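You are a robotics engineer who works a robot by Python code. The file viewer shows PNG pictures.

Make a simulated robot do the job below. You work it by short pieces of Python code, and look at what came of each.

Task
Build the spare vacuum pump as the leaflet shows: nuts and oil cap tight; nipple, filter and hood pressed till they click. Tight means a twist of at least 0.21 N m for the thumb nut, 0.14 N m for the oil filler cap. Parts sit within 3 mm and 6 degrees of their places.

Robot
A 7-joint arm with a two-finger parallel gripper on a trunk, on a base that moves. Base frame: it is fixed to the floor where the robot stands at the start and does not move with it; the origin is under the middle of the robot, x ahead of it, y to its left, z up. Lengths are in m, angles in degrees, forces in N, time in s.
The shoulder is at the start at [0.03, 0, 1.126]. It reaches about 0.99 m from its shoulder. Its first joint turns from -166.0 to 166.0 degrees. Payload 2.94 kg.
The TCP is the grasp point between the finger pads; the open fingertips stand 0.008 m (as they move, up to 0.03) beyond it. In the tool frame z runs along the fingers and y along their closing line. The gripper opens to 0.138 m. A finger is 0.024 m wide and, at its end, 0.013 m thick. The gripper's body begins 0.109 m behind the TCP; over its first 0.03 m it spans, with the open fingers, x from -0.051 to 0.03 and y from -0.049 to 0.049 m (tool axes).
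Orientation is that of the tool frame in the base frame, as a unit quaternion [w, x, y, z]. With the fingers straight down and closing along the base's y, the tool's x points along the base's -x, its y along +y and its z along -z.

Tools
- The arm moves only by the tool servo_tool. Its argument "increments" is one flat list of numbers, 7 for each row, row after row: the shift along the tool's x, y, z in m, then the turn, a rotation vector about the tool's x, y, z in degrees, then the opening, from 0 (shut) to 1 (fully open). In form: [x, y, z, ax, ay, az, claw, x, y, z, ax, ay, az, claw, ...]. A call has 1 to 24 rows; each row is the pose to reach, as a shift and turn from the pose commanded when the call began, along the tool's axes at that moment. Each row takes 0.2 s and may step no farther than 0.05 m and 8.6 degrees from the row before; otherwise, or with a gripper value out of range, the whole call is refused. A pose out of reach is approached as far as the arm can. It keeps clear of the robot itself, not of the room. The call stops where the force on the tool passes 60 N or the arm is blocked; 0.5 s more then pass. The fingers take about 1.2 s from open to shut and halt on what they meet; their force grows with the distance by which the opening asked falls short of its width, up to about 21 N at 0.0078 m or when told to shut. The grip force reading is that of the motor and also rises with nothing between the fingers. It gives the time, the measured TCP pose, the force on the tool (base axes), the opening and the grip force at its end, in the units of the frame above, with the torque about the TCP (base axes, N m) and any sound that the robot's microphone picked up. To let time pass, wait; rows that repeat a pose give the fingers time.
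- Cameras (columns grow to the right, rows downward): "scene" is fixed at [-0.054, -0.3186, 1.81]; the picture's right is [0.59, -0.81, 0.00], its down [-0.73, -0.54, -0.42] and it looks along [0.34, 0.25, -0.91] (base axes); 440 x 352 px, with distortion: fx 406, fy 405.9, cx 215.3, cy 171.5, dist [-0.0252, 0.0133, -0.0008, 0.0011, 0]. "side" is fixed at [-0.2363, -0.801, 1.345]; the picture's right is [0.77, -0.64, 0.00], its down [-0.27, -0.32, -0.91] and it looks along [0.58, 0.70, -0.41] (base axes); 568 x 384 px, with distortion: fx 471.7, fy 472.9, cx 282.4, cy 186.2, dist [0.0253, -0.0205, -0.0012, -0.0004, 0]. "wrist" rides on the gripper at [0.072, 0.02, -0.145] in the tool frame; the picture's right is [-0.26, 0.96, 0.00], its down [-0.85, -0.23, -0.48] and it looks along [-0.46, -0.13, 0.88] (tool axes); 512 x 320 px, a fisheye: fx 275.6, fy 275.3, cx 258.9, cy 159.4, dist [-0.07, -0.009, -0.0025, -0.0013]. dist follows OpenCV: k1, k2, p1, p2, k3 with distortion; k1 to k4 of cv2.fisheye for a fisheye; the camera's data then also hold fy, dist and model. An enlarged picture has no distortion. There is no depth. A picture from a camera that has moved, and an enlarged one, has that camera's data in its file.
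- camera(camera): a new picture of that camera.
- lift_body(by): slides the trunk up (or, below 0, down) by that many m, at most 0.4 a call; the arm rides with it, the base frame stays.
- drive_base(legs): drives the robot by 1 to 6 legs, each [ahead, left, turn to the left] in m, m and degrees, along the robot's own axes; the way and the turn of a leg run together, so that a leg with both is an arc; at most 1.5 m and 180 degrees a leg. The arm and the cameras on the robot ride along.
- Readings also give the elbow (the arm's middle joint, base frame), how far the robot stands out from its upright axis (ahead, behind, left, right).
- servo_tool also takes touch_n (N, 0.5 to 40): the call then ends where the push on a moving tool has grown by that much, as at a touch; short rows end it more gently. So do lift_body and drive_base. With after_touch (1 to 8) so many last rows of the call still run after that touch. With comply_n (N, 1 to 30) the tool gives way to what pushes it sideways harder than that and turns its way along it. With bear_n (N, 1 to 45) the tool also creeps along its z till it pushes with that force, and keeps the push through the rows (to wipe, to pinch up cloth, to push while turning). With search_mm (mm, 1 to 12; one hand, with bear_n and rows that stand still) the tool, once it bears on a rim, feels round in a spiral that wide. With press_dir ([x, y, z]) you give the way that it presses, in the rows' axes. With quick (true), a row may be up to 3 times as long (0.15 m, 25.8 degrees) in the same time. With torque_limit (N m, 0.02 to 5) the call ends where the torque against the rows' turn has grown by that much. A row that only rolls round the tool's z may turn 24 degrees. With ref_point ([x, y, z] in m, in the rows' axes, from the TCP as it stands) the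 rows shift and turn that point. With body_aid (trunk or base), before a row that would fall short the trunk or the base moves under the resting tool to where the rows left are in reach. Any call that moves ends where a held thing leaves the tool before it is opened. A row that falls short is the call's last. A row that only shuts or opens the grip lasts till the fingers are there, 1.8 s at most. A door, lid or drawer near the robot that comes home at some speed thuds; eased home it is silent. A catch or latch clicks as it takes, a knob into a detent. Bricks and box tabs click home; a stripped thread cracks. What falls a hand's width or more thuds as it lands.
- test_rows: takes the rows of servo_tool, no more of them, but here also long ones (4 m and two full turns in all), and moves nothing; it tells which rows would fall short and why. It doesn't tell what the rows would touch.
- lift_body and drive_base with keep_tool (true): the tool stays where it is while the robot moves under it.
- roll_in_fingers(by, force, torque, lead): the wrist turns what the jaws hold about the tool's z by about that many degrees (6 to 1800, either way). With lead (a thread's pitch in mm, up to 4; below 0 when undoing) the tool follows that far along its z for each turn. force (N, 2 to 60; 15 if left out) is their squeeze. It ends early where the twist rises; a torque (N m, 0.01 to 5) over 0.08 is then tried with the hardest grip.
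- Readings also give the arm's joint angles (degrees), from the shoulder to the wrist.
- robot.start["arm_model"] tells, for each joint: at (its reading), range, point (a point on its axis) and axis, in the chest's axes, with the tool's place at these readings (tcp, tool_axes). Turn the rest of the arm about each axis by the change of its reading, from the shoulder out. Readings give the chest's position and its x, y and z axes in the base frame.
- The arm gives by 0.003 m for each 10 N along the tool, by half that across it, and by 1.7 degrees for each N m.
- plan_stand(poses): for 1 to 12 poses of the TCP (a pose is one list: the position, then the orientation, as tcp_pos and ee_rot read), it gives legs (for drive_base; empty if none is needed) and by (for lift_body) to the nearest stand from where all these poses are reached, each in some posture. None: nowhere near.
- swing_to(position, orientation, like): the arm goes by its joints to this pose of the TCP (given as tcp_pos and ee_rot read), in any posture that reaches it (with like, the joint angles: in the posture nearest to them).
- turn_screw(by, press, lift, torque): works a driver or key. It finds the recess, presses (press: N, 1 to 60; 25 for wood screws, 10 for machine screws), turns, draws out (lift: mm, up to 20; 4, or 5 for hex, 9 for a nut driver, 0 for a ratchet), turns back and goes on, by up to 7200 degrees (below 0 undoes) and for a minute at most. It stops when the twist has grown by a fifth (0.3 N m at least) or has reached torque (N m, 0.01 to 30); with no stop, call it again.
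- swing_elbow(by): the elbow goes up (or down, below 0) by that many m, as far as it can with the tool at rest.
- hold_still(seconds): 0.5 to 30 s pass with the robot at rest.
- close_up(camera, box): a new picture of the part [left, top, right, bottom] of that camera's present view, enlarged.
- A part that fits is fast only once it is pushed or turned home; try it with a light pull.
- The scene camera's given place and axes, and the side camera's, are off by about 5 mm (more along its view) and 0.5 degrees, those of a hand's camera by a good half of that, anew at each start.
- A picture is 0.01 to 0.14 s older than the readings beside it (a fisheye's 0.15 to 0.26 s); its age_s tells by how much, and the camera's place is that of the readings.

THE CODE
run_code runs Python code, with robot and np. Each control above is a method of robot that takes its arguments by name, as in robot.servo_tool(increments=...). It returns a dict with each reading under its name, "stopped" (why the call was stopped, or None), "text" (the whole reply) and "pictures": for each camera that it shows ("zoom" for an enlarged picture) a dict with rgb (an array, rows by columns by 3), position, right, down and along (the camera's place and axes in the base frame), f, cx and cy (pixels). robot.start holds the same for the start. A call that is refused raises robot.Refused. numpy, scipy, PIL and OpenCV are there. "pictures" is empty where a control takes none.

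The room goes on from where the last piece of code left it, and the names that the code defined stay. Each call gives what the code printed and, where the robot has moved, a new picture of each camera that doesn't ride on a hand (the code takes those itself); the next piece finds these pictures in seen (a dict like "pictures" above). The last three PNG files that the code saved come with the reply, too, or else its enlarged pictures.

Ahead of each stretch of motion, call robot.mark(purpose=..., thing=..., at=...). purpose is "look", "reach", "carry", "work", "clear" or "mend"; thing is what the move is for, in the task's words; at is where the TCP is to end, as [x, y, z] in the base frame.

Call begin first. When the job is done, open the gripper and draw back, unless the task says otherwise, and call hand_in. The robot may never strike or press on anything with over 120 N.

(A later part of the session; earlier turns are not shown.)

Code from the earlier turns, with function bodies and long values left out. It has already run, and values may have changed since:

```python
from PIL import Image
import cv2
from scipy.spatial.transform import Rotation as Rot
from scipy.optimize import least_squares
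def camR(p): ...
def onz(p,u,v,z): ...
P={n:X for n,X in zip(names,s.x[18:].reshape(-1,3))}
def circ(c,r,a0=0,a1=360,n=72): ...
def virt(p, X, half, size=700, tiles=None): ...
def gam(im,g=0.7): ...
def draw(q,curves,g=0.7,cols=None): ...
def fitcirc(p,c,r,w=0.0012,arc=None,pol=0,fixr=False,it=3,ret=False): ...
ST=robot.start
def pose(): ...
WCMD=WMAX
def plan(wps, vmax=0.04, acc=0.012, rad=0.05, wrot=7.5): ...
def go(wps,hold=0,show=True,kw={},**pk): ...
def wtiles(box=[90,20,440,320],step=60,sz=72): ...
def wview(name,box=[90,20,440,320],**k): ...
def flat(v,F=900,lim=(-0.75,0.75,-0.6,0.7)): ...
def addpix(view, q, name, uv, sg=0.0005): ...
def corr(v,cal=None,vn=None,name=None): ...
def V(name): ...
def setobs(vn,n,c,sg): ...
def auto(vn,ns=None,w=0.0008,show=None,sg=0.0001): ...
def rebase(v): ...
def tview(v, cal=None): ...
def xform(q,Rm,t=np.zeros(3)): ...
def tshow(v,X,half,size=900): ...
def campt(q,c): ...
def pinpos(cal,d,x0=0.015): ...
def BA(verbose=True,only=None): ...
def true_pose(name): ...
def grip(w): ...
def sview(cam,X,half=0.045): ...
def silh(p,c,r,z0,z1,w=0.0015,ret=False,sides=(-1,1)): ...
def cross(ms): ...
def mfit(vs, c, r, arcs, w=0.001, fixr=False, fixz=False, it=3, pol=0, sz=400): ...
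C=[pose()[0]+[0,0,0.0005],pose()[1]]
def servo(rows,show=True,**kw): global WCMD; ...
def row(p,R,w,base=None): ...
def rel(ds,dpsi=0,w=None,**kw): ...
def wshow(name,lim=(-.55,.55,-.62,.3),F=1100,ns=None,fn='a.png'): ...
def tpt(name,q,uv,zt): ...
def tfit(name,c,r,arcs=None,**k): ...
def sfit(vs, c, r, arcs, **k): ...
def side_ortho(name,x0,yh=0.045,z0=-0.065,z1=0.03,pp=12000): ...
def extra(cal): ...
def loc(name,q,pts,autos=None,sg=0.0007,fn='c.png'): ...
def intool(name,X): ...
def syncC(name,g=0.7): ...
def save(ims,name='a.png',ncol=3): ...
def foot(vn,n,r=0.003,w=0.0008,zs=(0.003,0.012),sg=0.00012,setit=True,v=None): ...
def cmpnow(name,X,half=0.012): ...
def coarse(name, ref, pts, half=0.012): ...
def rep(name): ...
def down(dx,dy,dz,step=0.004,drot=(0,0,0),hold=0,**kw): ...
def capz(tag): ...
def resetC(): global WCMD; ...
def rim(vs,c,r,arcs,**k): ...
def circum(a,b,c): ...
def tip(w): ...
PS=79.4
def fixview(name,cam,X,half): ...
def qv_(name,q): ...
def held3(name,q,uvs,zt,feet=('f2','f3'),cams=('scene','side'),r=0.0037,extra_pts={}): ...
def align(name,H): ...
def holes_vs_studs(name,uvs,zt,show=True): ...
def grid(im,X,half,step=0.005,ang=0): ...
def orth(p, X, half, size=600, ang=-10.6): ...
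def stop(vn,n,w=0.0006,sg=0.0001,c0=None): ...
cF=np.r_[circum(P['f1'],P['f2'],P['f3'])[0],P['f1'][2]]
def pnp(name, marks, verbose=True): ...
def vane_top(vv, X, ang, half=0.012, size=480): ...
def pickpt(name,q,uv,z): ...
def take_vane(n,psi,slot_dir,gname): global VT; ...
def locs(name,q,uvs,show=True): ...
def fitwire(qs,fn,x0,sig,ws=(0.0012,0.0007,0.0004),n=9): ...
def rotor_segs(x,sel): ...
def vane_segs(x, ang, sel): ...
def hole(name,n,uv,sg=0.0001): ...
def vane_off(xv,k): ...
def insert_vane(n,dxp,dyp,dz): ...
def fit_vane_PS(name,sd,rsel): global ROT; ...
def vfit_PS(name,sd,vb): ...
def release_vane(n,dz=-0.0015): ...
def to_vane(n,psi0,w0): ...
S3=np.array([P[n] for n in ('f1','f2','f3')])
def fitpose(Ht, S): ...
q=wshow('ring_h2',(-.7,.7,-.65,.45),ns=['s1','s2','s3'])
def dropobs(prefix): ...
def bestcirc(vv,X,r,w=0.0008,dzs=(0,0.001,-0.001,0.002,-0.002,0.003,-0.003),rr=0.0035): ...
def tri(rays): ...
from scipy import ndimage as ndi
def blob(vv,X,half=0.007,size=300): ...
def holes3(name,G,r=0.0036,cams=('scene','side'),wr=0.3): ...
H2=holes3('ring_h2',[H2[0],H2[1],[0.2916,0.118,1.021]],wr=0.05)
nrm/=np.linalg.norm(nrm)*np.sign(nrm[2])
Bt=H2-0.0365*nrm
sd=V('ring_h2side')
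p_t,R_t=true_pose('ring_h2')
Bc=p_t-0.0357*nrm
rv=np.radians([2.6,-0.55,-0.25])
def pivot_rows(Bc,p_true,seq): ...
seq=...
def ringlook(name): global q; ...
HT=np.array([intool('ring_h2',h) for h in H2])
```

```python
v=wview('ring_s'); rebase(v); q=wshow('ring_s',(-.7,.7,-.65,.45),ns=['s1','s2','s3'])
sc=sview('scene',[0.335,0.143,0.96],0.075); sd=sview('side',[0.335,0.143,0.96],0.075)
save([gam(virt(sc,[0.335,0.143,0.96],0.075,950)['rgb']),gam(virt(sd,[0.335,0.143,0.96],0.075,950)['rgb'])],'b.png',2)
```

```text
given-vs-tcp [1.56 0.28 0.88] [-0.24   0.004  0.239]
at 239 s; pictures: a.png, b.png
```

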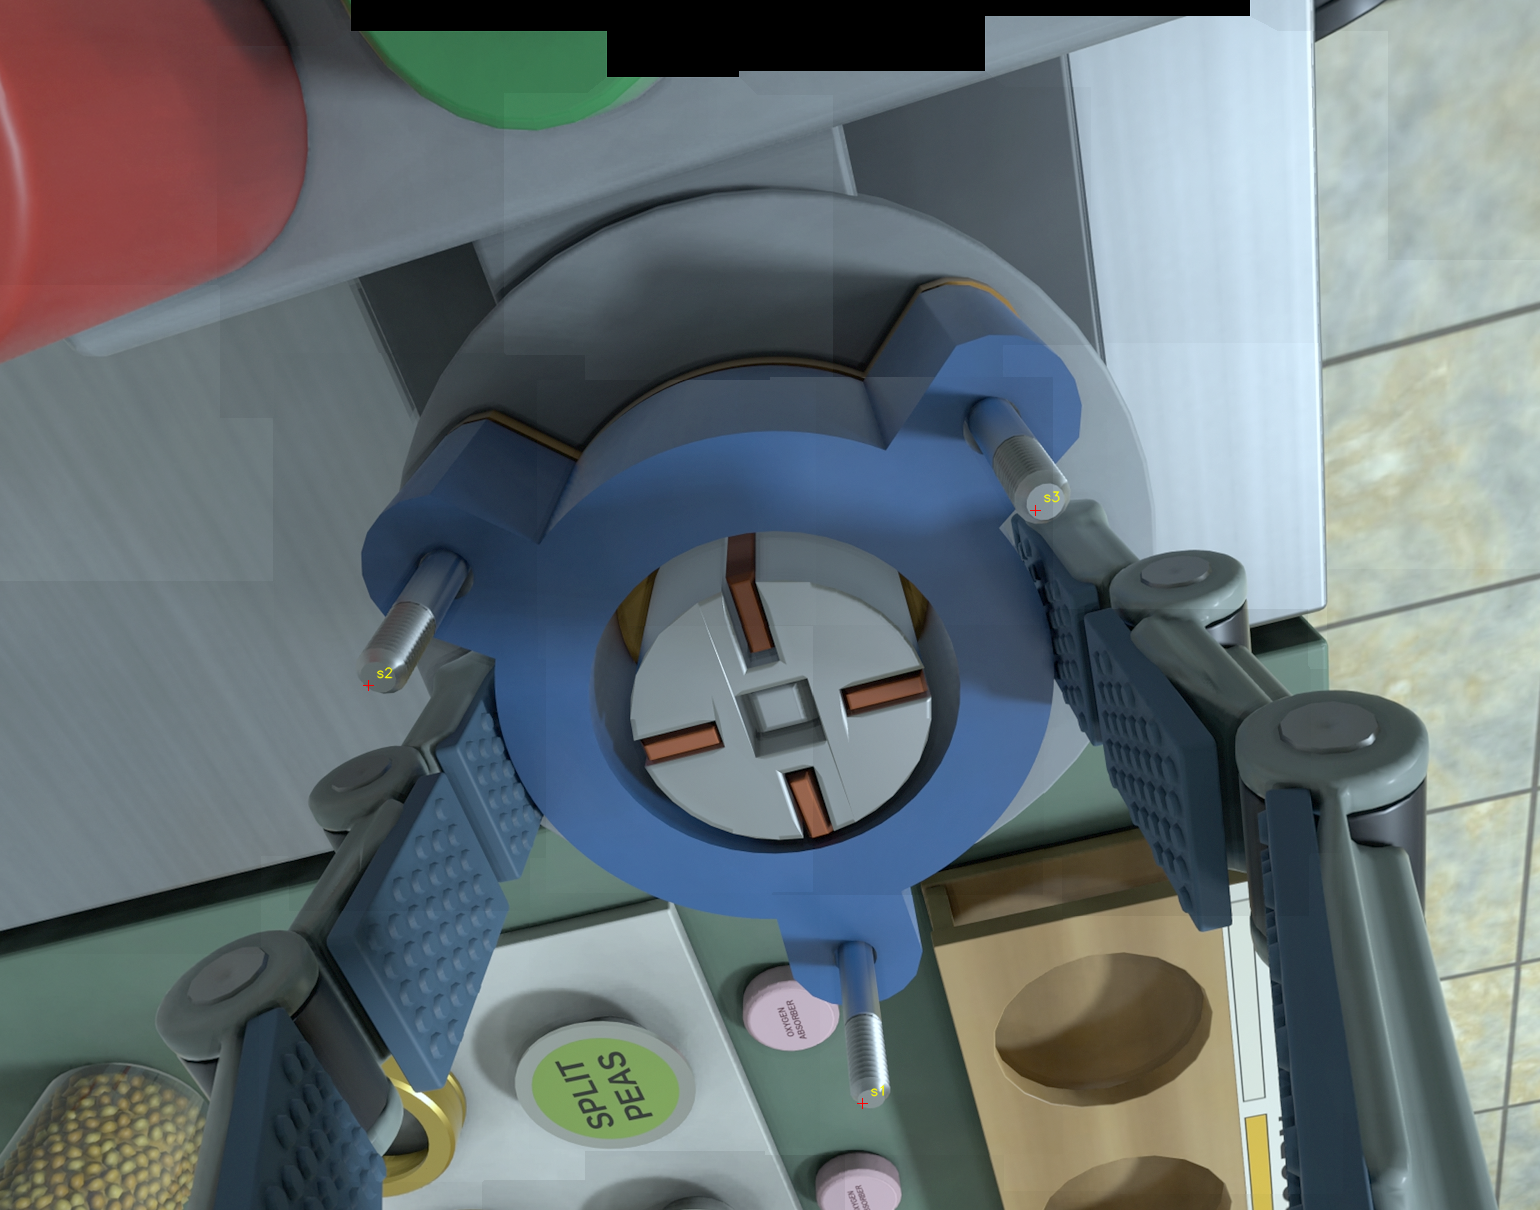

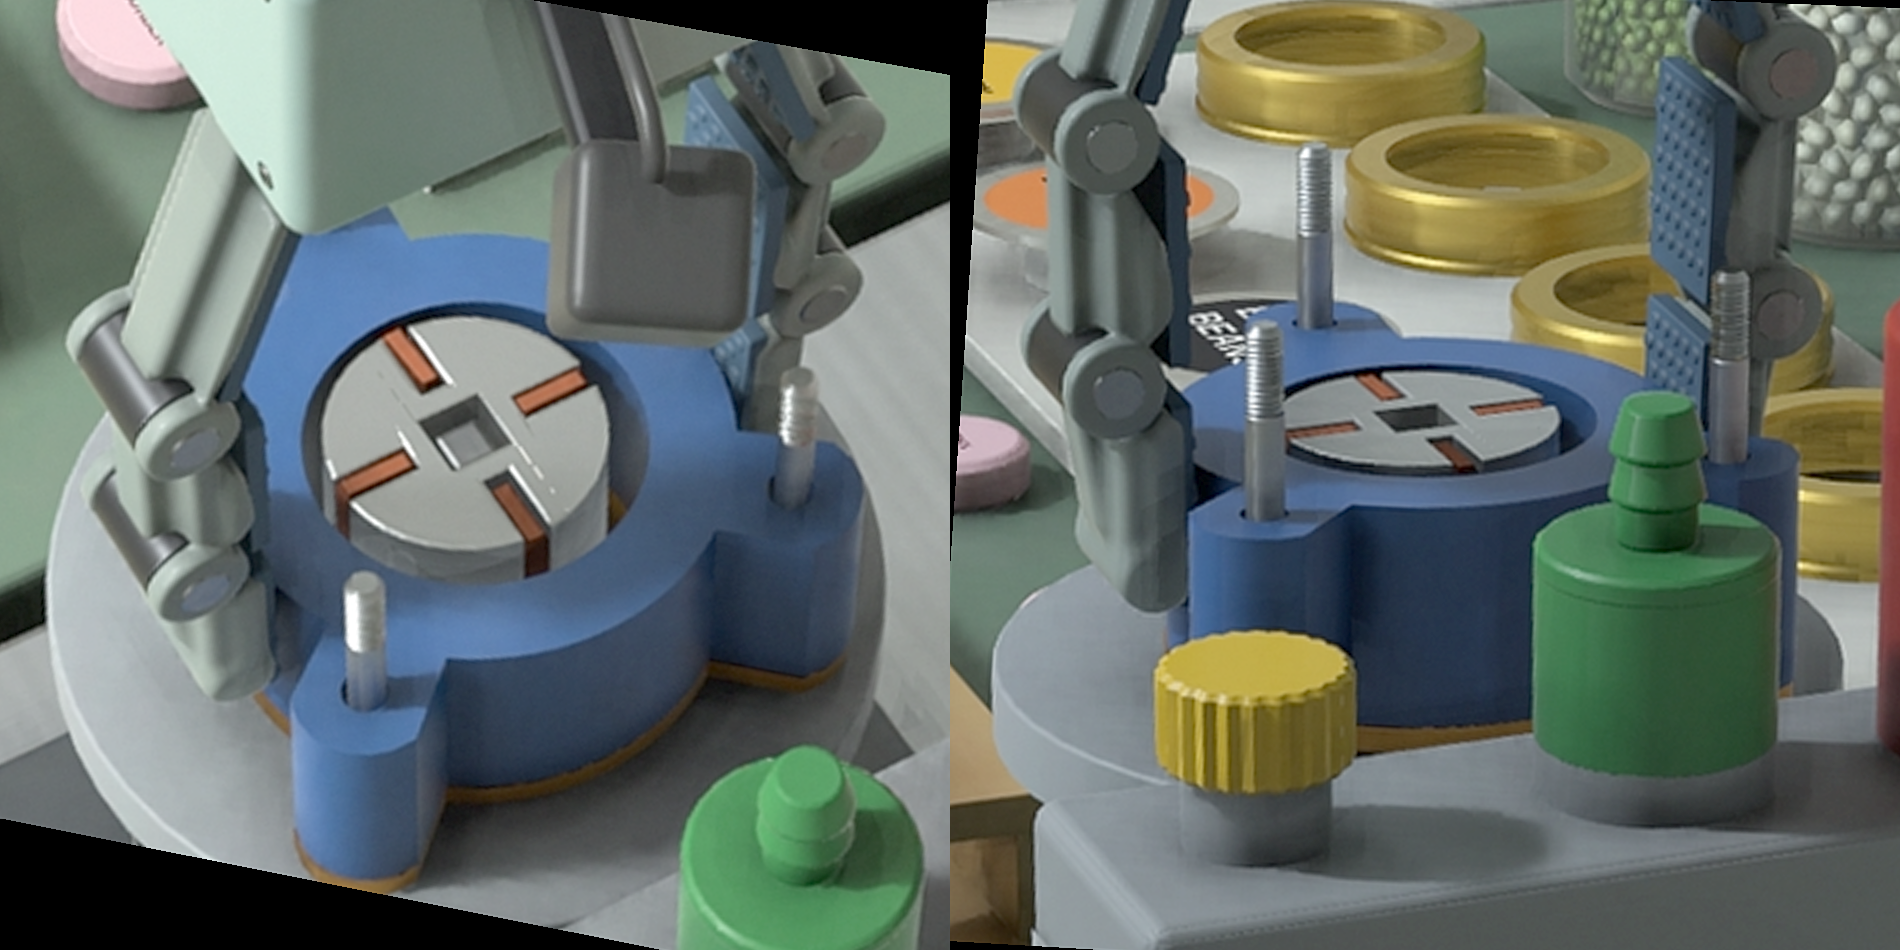

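```python
robot.mark(purpose='clear',thing='blue stator ring',at=[0.335,0.143,1.06])
grip(0.093); resetC(); WCMD=0.093
cB=np.r_[circum(P['pB1'],P['pB2'],P['pB3'])[0],P['pB1'][2]]; print(cB)
b=cB; zc=b[2]+0.0148; p=C[0].copy()
robot.mark(purpose='reach',thing='upper wear plate',at=[float(b[0]),float(b[1]),float(zc)])
go([([p[0],p[1],1.07],PS,0.093),([0.41,-0.10,1.05],None,None),([b[0]-0.0003,b[1],0.93],PS,0.093),([b[0]-0.0003,b[1],zc],PS,0.093)],rad=0.04,hold=2)
v=wview('pB_g',[100,0,420,260]); rebase(v); q=wshow('pB_g',(-.7,.7,-.65,.45),ns=['pB1','pB2','pB3','pBc','cv1','cv2','cv3','nut2'])
sd=sview('side',b,0.07); Image.fromarray(gam(virt(sd,b,0.07,900)['rgb'])).save('b.png')
```

```text
t=239.3 [0.3342 0.1435 0.9697] yaw 79.13 tilt [0.46 2.31] w 0.0924 gf 0.1 F [-0.8, 1.0, 0.1] M [0.03, 0.0, -0.01] j7 -54.6 | None ['mean force: [-0.53, -0.46, -2.6]', "joints allow a turn about the tool's z of: [290.0, -160.0]"]
[ 0.4483 -0.244   0.8301]
t=243.7 [ 0.449  -0.2465  0.8439] yaw 79.54 tilt [ 0.07 -0.09] w 0.0924 gf 0.0 F [-0.4, -0.1, -0.3] M [0.01, 0.01, 0.03] j7 -100.0 | None ['mean force: [-0.34, -0.51, -0.1]', "joints allow a turn about the tool's z of: [310.0, -100.0]"]
   meas-cmd [ 1.04 -2.45 -0.99] [-0.09 -0.07  0.14]
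given-vs-tcp [ 1.68  1.18 -0.26] [0.091 0.042 0.164]
at 244 s; pictures: scene, side, a.png, b.png
```

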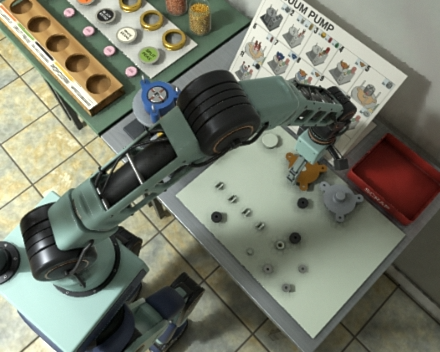

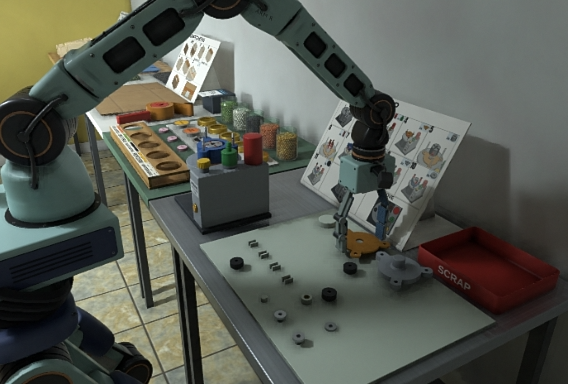

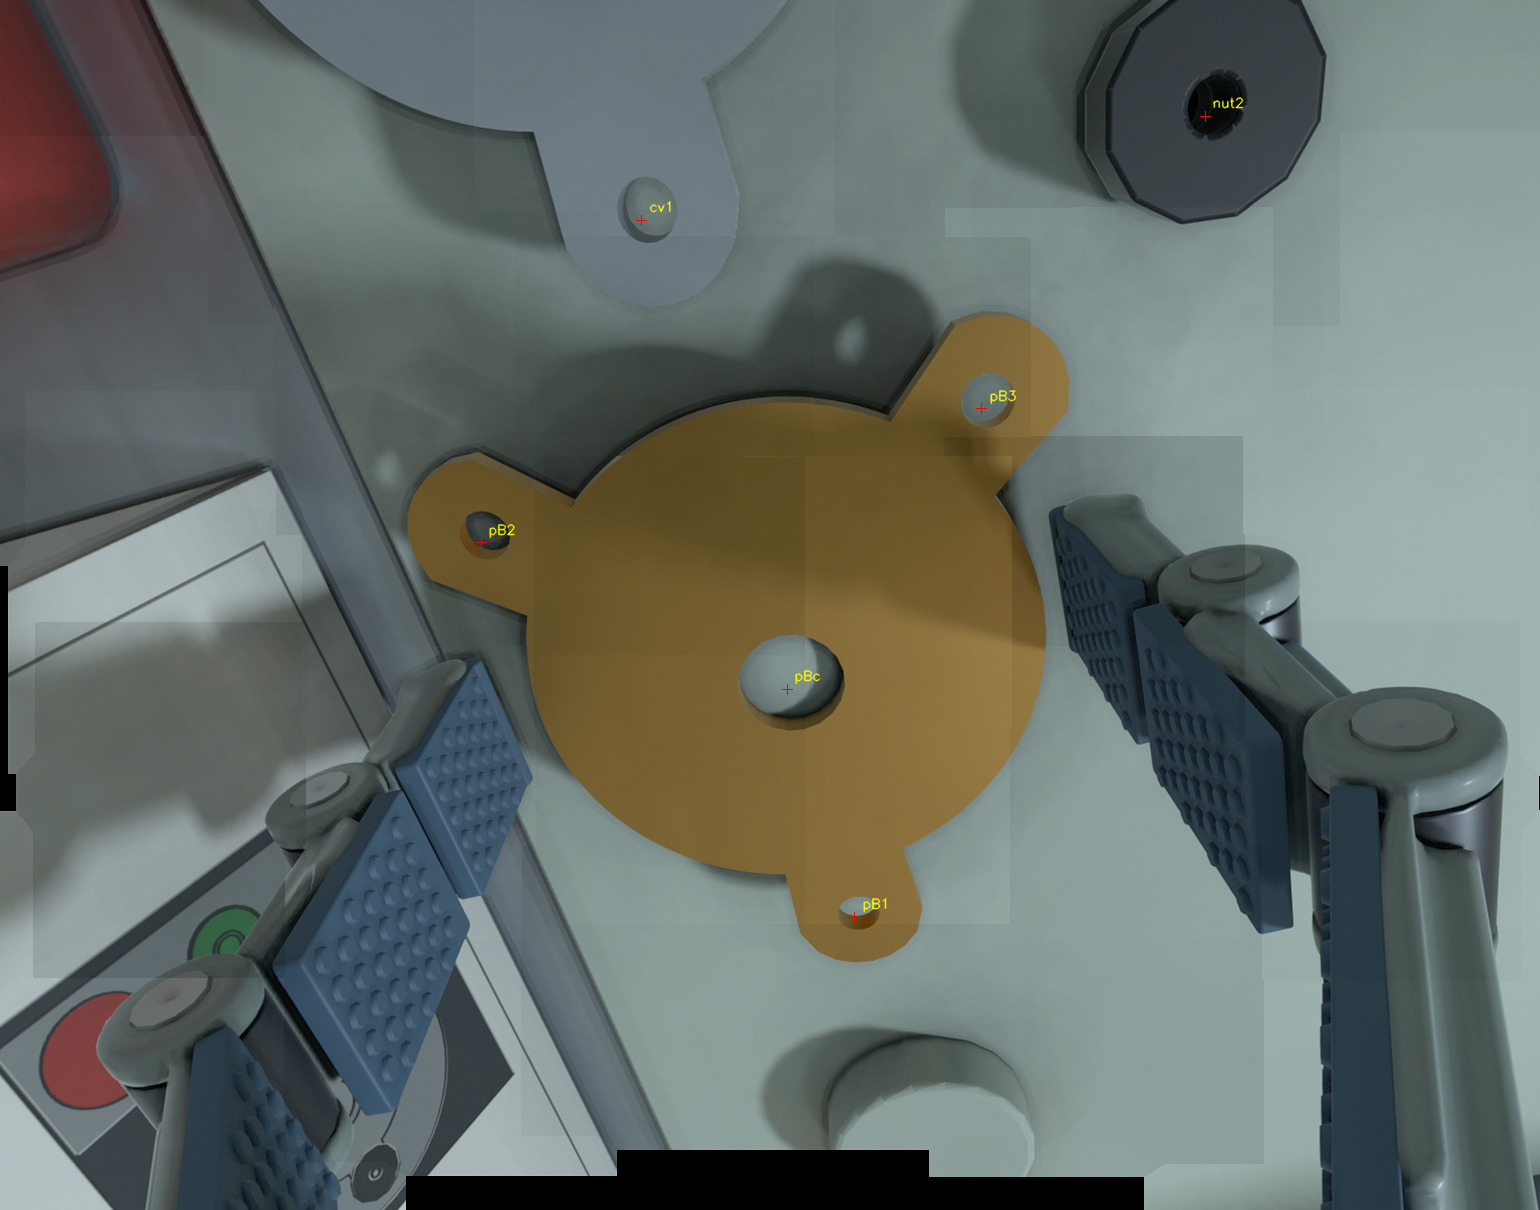

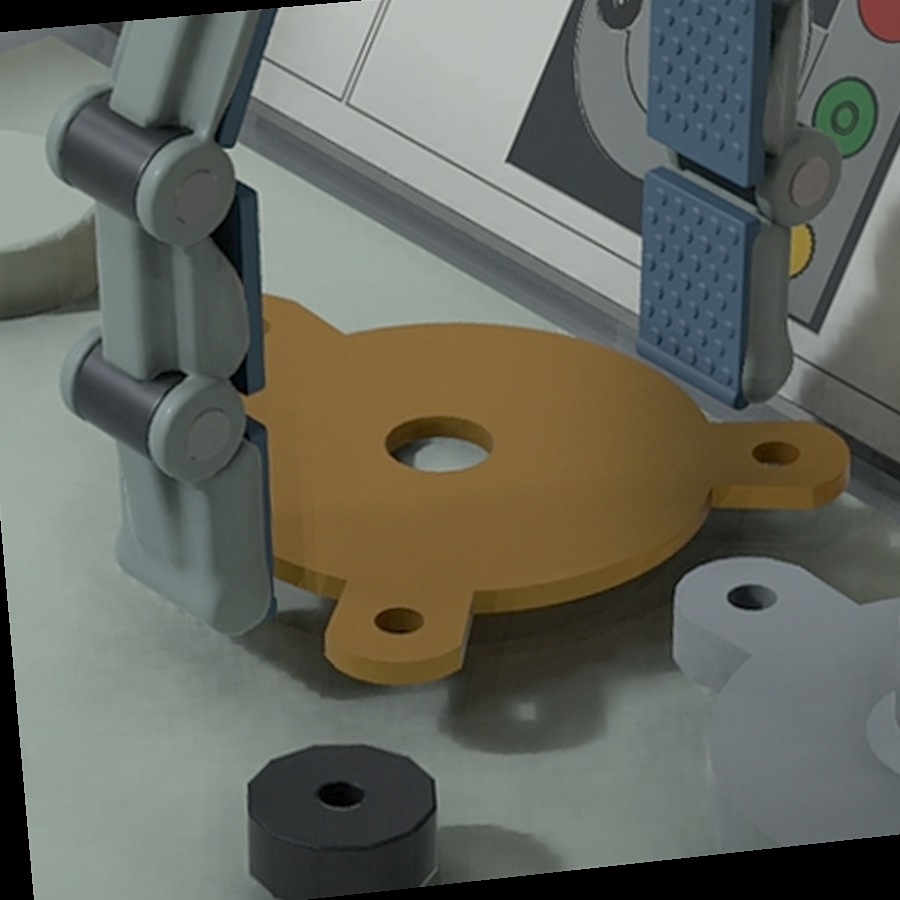

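```python
pnp('pB_g',[hole('pB_g',n,uv) for n,uv in (('pB1',(859,913)),('pB2',(484,535)),('pB3',(988,400)),('cv1',(647,209)))])
p,R=rep('pB_g')
for n in ('pB1','pB2','pB3'): print(n,np.round(1000*intool('pB_g',P[n]),2))
print(1000*intool('pB_g',cB))
```

```text
pB1 7.57 0.01
pB2 7.47 0.01
pB3 7.59 0.01
cv1 7.54 0.01
pnp pB_g [ 1.15  0.72 -0.2 ] [0.   0.01 0.05] res [[0.02, -0.0], [0.02, -0.02], [-0.01, 0.01], [-0.04, 0.02]]
true [ 0.4501 -0.2458  0.8437] yaw 79.59 tilt [ 0.07 -0.08] true-C [ 1.83 -0.88 -0.85] [-0.06 -0.04  0.14]
pB1 [-52.03   2.08  13.54]
pB2 [ 32.2  -35.73  13.68]
pB3 [31.9  40.37 13.6 ]
[-1.381   2.1913 13.6017]
at 244 s; pictures: none, as the robot has not moved
```

```python
syncC('pB_g',0.7)
d=R@np.array([-0.0014,0.0019,-0.0008])
rel([d*0.6,d],w=[0.089,0.086]); grip(0)
print(ST['gripper_width'])
if 0.076<ST['gripper_width']<0.083:
    zh=0.9997+0.0185+0.006; p=C[0].copy()
    robot.mark(purpose='carry',thing='upper wear plate',at=[float(cF[0]),float(cF[1]),0.992])
    go([([p[0],p[1],0.90],PS,0),([p[0]-0.035,p[1]+0.06,1.06],None,0),([cF[0]+0.02,cF[1]-0.05,1.062],None,0),([cF[0],cF[1],1.05],PS,0),([cF[0],cF[1],zh],PS,0)],rad=0.04,hold=2)
    v=wview('pB_h',[100,0,420,260]); rebase(v); q=wshow('pB_h',(-.7,.7,-.65,.45),ns=['s1','s2','s3'])
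    sd=sview('side',cF+[0,0,0.07],0.07); Image.fromarray(gam(virt(sd,cF+[0,0,0.07],0.07,900)['rgb'])).save('b.png')
```

```text
t=244.4 [ 0.4472 -0.244   0.8458] yaw 79.54 tilt [ 0.07 -0.09] w 0.0853 gf 0.0 F [0.1, 0.8, 0.3] M [-0.02, -0.01, -0.03] j7 -99.9 | None ["joints allow a turn about the tool's z of: [310.0, -100.0]"]
t=245.5 [ 0.4473 -0.244   0.8459] yaw 79.54 tilt [ 0.23 -0.1 ] w 0.0788 gf 20.8 F [-0.3, -0.2, 0.4] M [0.02, 0.0, 0.0] j7 -99.9 | None ['mean force: [-0.19, 0.25, -0.03]', "joints allow a turn about the tool's z of: [310.0, -100.0]"]
0.0788
t=249.6 [0.3349 0.1441 1.0258] yaw 79.45 tilt [0. 0.] w 0.0788 gf 21.2 F [0.8, -0.8, -2.1] M [-0.02, 0.02, 0.02] j7 -54.2 | None ['mean force: [-0.22, 0.4, -1.82]', "joints allow a turn about the tool's z of: [240.0, -170.0]"]
given-vs-tcp [1.2  0.85 0.  ] [-0.018 -0.044  0.126]
at 250 s; pictures: scene, side, a.png, b.png
```

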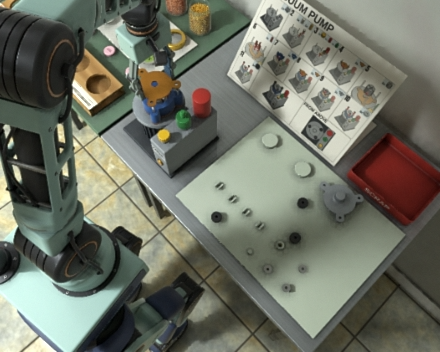

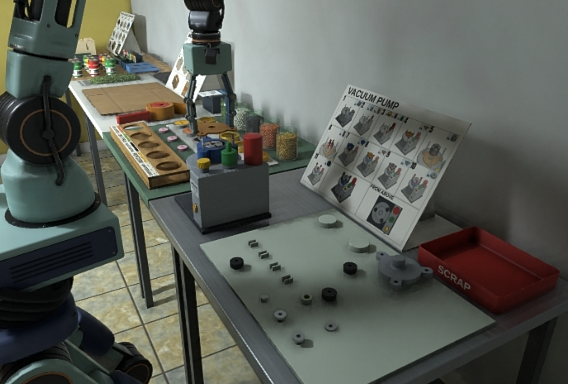

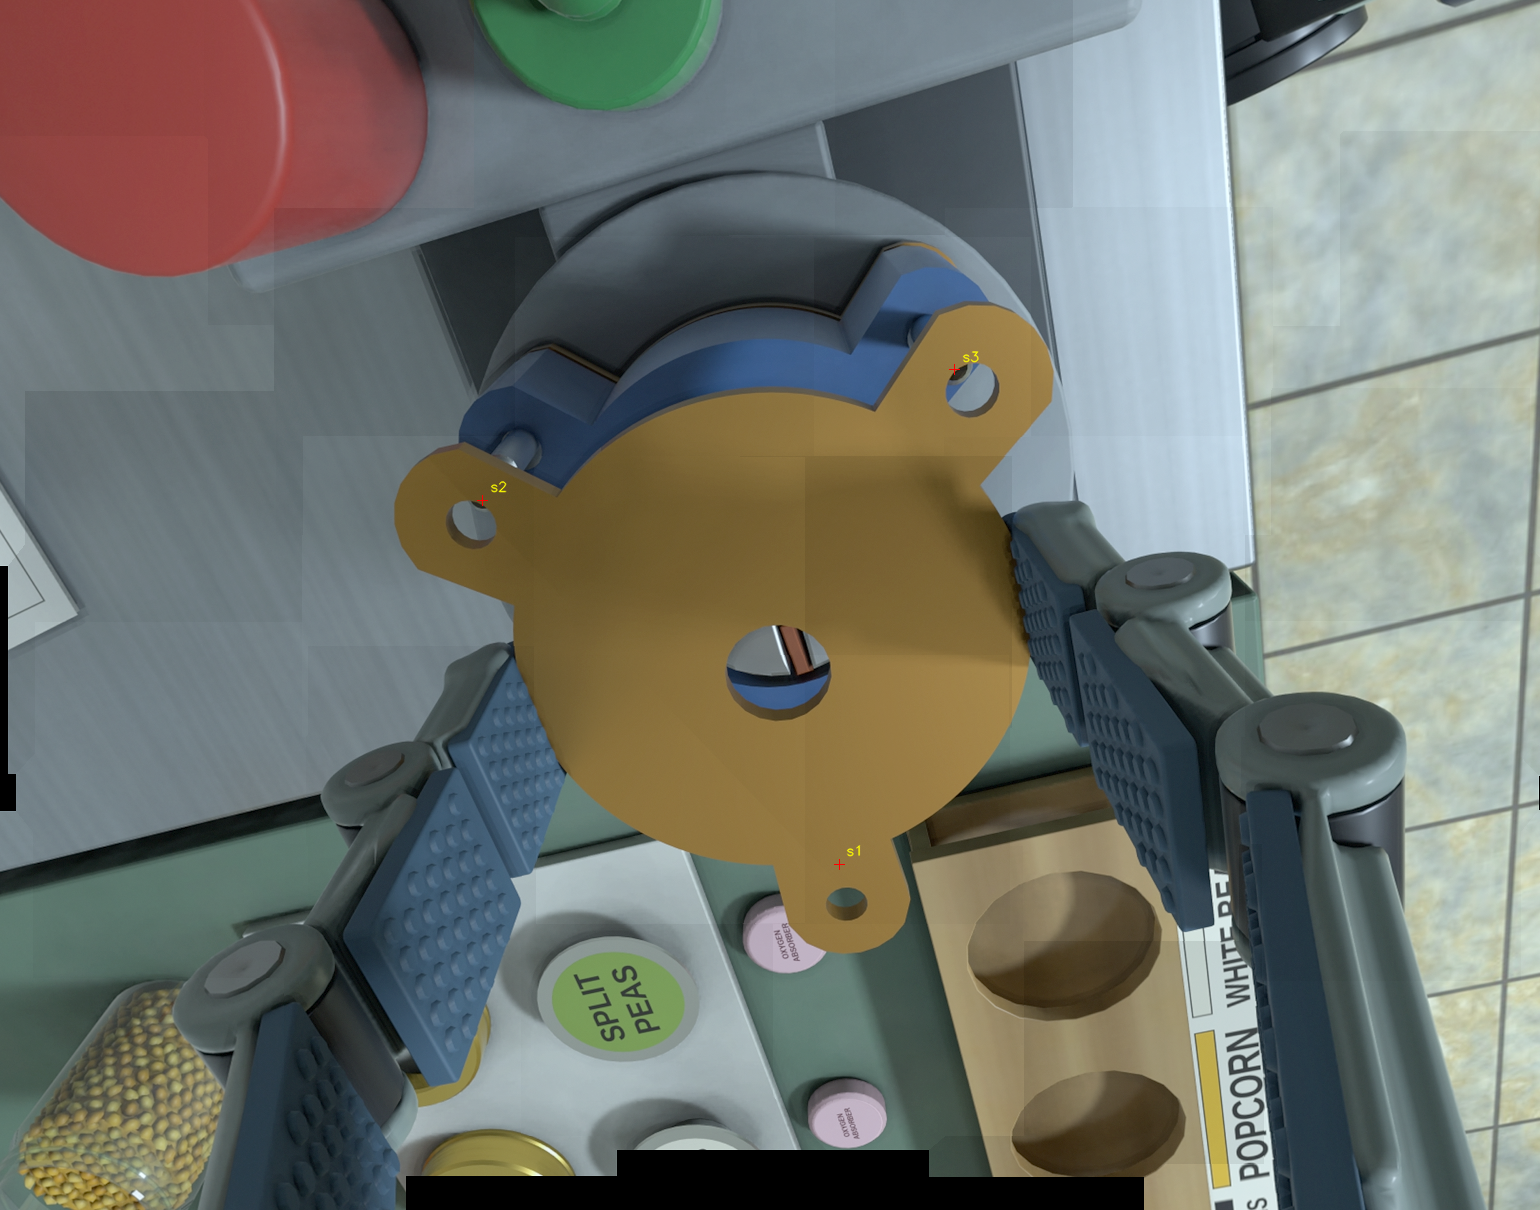

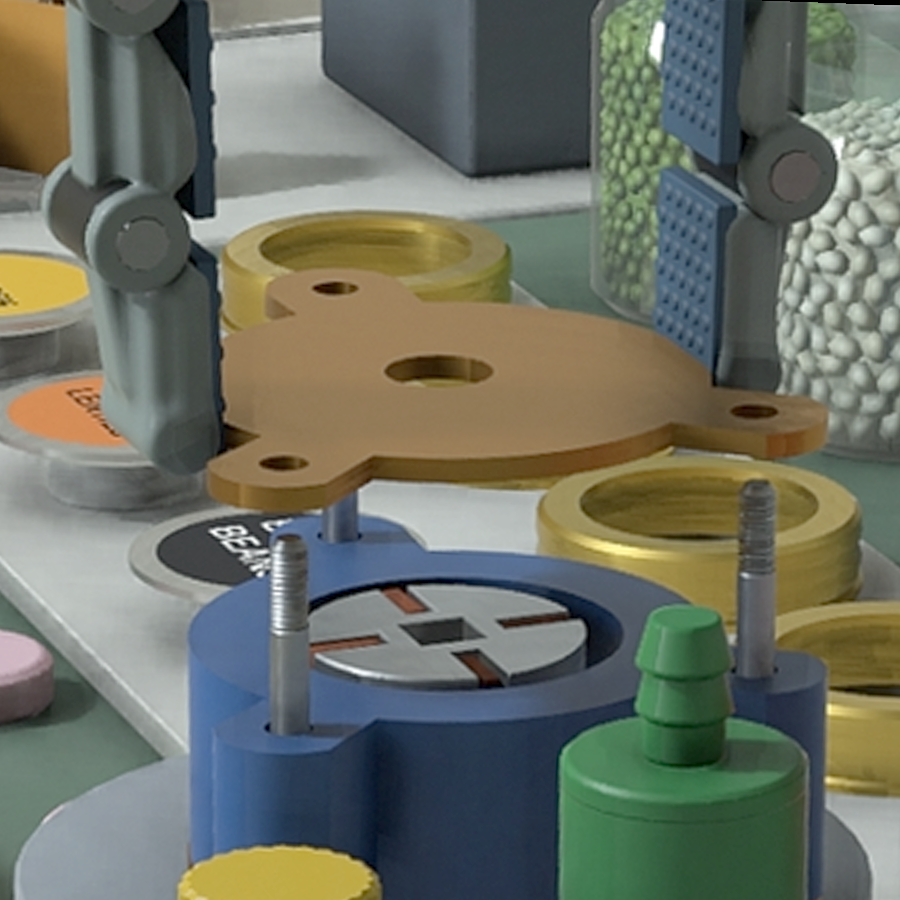

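```python
def partlook(name,uvs,zt,new=True,th=0.004,wr=0.1):
    global q
    if new:
        v=wview(name,[100,0,420,260]); rebase(v); q=wshow(name,(-.7,.7,-.65,.45),ns=['s1','s2','s3'])
    p,R=true_pose(name); G=[p+R@tpt(name,q,uv,zt) for uv in uvs]
    for cam in ('scene','side'): fixview(name+cam,cam,np.mean(G,0),0.062)
    H=holes3(name,G,wr=wr); d,dp=align(name,H)
    nrm=np.cross(H[2]-H[0],H[1]-H[0]); nrm/=np.linalg.norm(nrm)*np.sign(nrm[2])
    return H,nrm,d,dp
UVB=[(846,904),(471,524),(972,390)]
H,nrm,d,dp=partlook('pB_h',UVB,0.0155,new=False)
```

```text
[ 343.97  193.56 1011.39] [0.19, 0.02, 0.01]
[ 365.69  103.82 1011.13] [0.21, 0.04, 0.06]
[ 291.02  117.98 1011.33] [0.27, 0.02, 0.02]
true [0.3349 0.1441 1.0258] yaw 79.45 tilt [0. 0.] true-C [-0.15  1.11  1.6 ] [0.   0.   0.05]
holes [[0.344  0.1936 1.0114]
 [0.3657 0.1038 1.0111]
 [0.291  0.118  1.0113]] hole->stud mm [[0.29, -0.79], [0.5, -0.6], [0.47, -0.71]]
shift mm [ 0.41 -0.7 ] dpsi 0.10 part up-vector tilt [ 0.13 -0.14]
at 250 s; pictures: c.png
```

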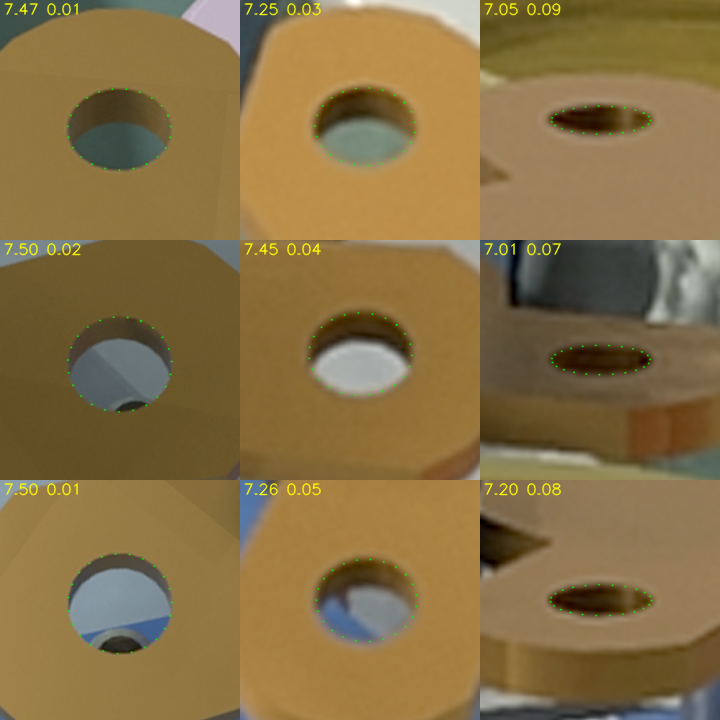

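```python
r=down(0.0004,-0.0007,-0.017,step=0.0045,drot=(0,0,0.1),hold=2,touch_n=3)
v=wview('pB_h2',[100,0,420,260]); rebase(v); q=wshow('pB_h2',(-.7,.7,-.65,.45),ns=['s1','s2','s3'])
```

```text
t=251.0 [0.3349 0.1422 1.0087] yaw 79.45 tilt [0. 0.] w 0.0788 gf 21.0 F [0.1, 0.0, -2.7] M [-0.01, -0.02, 0.0] j7 -53.7 | None ['mean force: [-0.28, -0.26, -2.07]', "joints allow a turn about the tool's z of: [240.0, -170.0]"]
given-vs-tcp [ 0.1  -0.95  0.2 ] [-0.038  0.013  0.2  ]
at 251 s; pictures: scene, side, a.png
```

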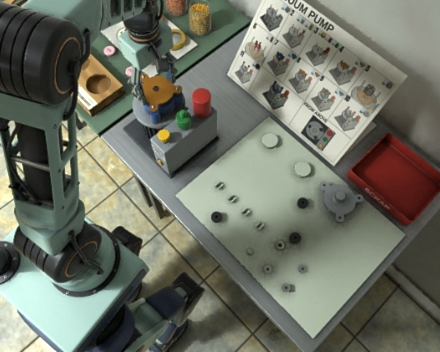

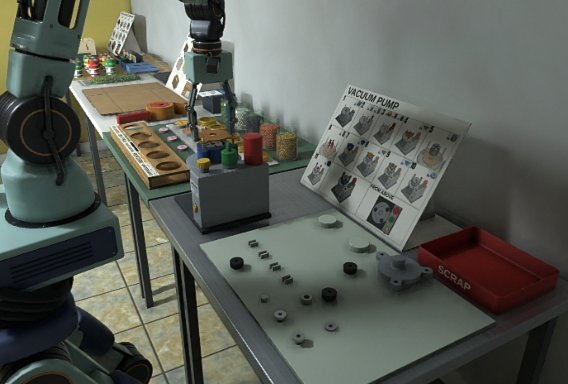

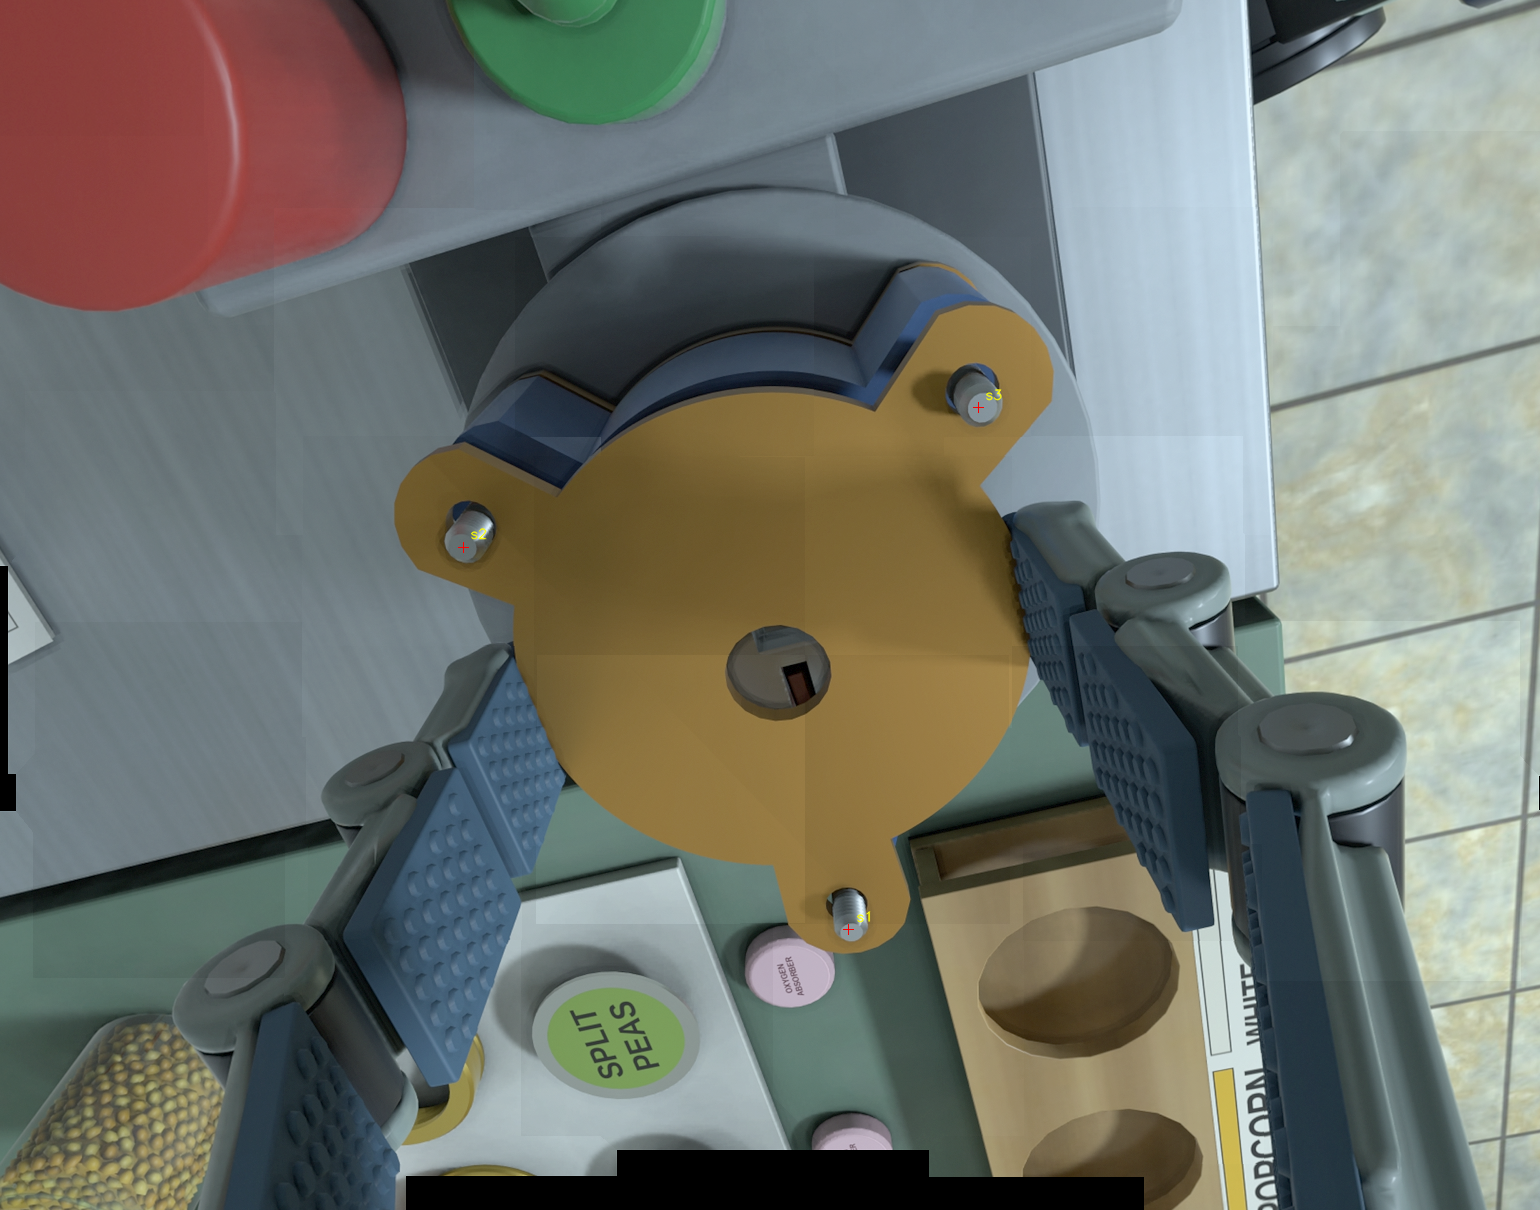

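```python
def incam(name,X): vv=V(name); return (np.array(X)-vv['position'])@camR(vv)
def fromcam(name,c): vv=V(name); return np.array(vv['position'])+np.array(c)@camR(vv).T
# in-hand holes in the wrist camera's frame: rays from the wrist picture, depth from the known bolt circle
def inhand(name,H):
    vv=V(name); rays=[]
    for h in H:
        c,r_,e=fitcirc(vv,h,0.00375,w=0.0008); k=incam(name,c); rays.append(k/np.linalg.norm(k))
    rays=np.array(rays); d0=np.linalg.norm(incam(name,H),axis=1)
    D=lambda A:np.array([np.linalg.norm(A[i]-A[(i+1)%3]) for i in range(3)])
    s=least_squares(lambda d:np.r_[(D(rays*d[:,None])-D(S3))/0.00005,(d-d0)/0.0005],d0)
    print('depth change',np.round(1000*(s.x-d0),2)); return rays*s.x[:,None]
HB=inhand('pB_h',H)
ims=locs('pB_h2',q,{'s1':(850,930),'s2':(463,547),'s3':(978,407)}); save(ims,'c.png',3)
align('pB_h2',fromcam('pB_h2',HB))
```

```text
depth change [-0.23 -0.19 -0.01]
pnp pB_h2 [ 0.45  0.01 -0.94] [-0.01  0.    0.01] res [[-0.0, -0.01], [0.38, 0.05], [-0.01, 0.01]]
true [0.3353 0.1422 1.0078] yaw 79.45 tilt [-0.   -0.01] true-C [-0.1  -0.08  0.56] [-0.01  0.   -0.05]
holes [[0.3442 0.1915 0.9935]
 [0.3659 0.1019 0.9932]
 [0.2912 0.1162 0.9933]] hole->stud mm [[0.08, 1.25], [0.31, 1.29], [0.27, 1.1]]
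shift mm [0.2  1.22] dpsi 0.15 part up-vector tilt [ 0.08 -0.15]
at 251 s; pictures: c.png
```

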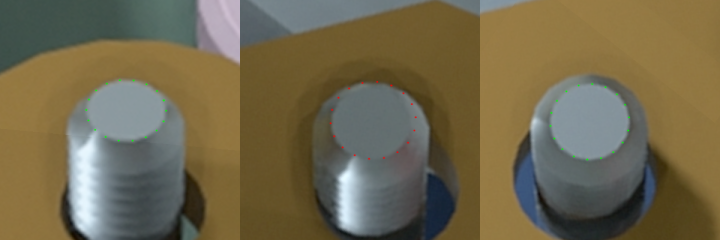

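```python
r=rel([[0.0002,0.0009,-0.001],[0.0002,0.001,-0.003],[0.0002,0.001,-0.006],[0.0002,0.001,-0.009],[0.0002,0.001,-0.012],[0.0002,0.001,-0.0148],[0.0002,0.001,-0.0148],[0.0002,0.001,-0.0148]],dpsi=0.1,touch_n=2.5)
v=wview('pB_h3',[100,0,420,260]); rebase(v); q=wshow('pB_h3',(-.7,.7,-.65,.45),ns=['s1','s2','s3'])
sd=sview('side',cF+[0,0,0.05],0.07); Image.fromarray(gam(virt(sd,cF+[0,0,0.05],0.07,900)['rgb'])).save('b.png')
```

```text
t=252.4 [0.3362 0.1444 1.0053] yaw 79.45 tilt [0. 0.] w 0.0788 gf 20.5 F [0.6, -0.6, -1.8] M [-0.01, 0.04, -0.02] j7 -53.3 | stopped in row 4: the force on the tool changed by as much as was asked; the commanded pose now lies on the row's line, as far along as the tool got ["joints allow a turn about the tool's z of: [240.0, -170.0]", "stopped in row 4: the force on the tool changed by as much as was asked; the commanded pose now lies on the row's line, as far along as the tool got"]
given-vs-tcp [ 0.6   0.65 -0.6 ] [0.065 0.056 0.072]
at 252 s; pictures: scene, side, a.png, b.png
```

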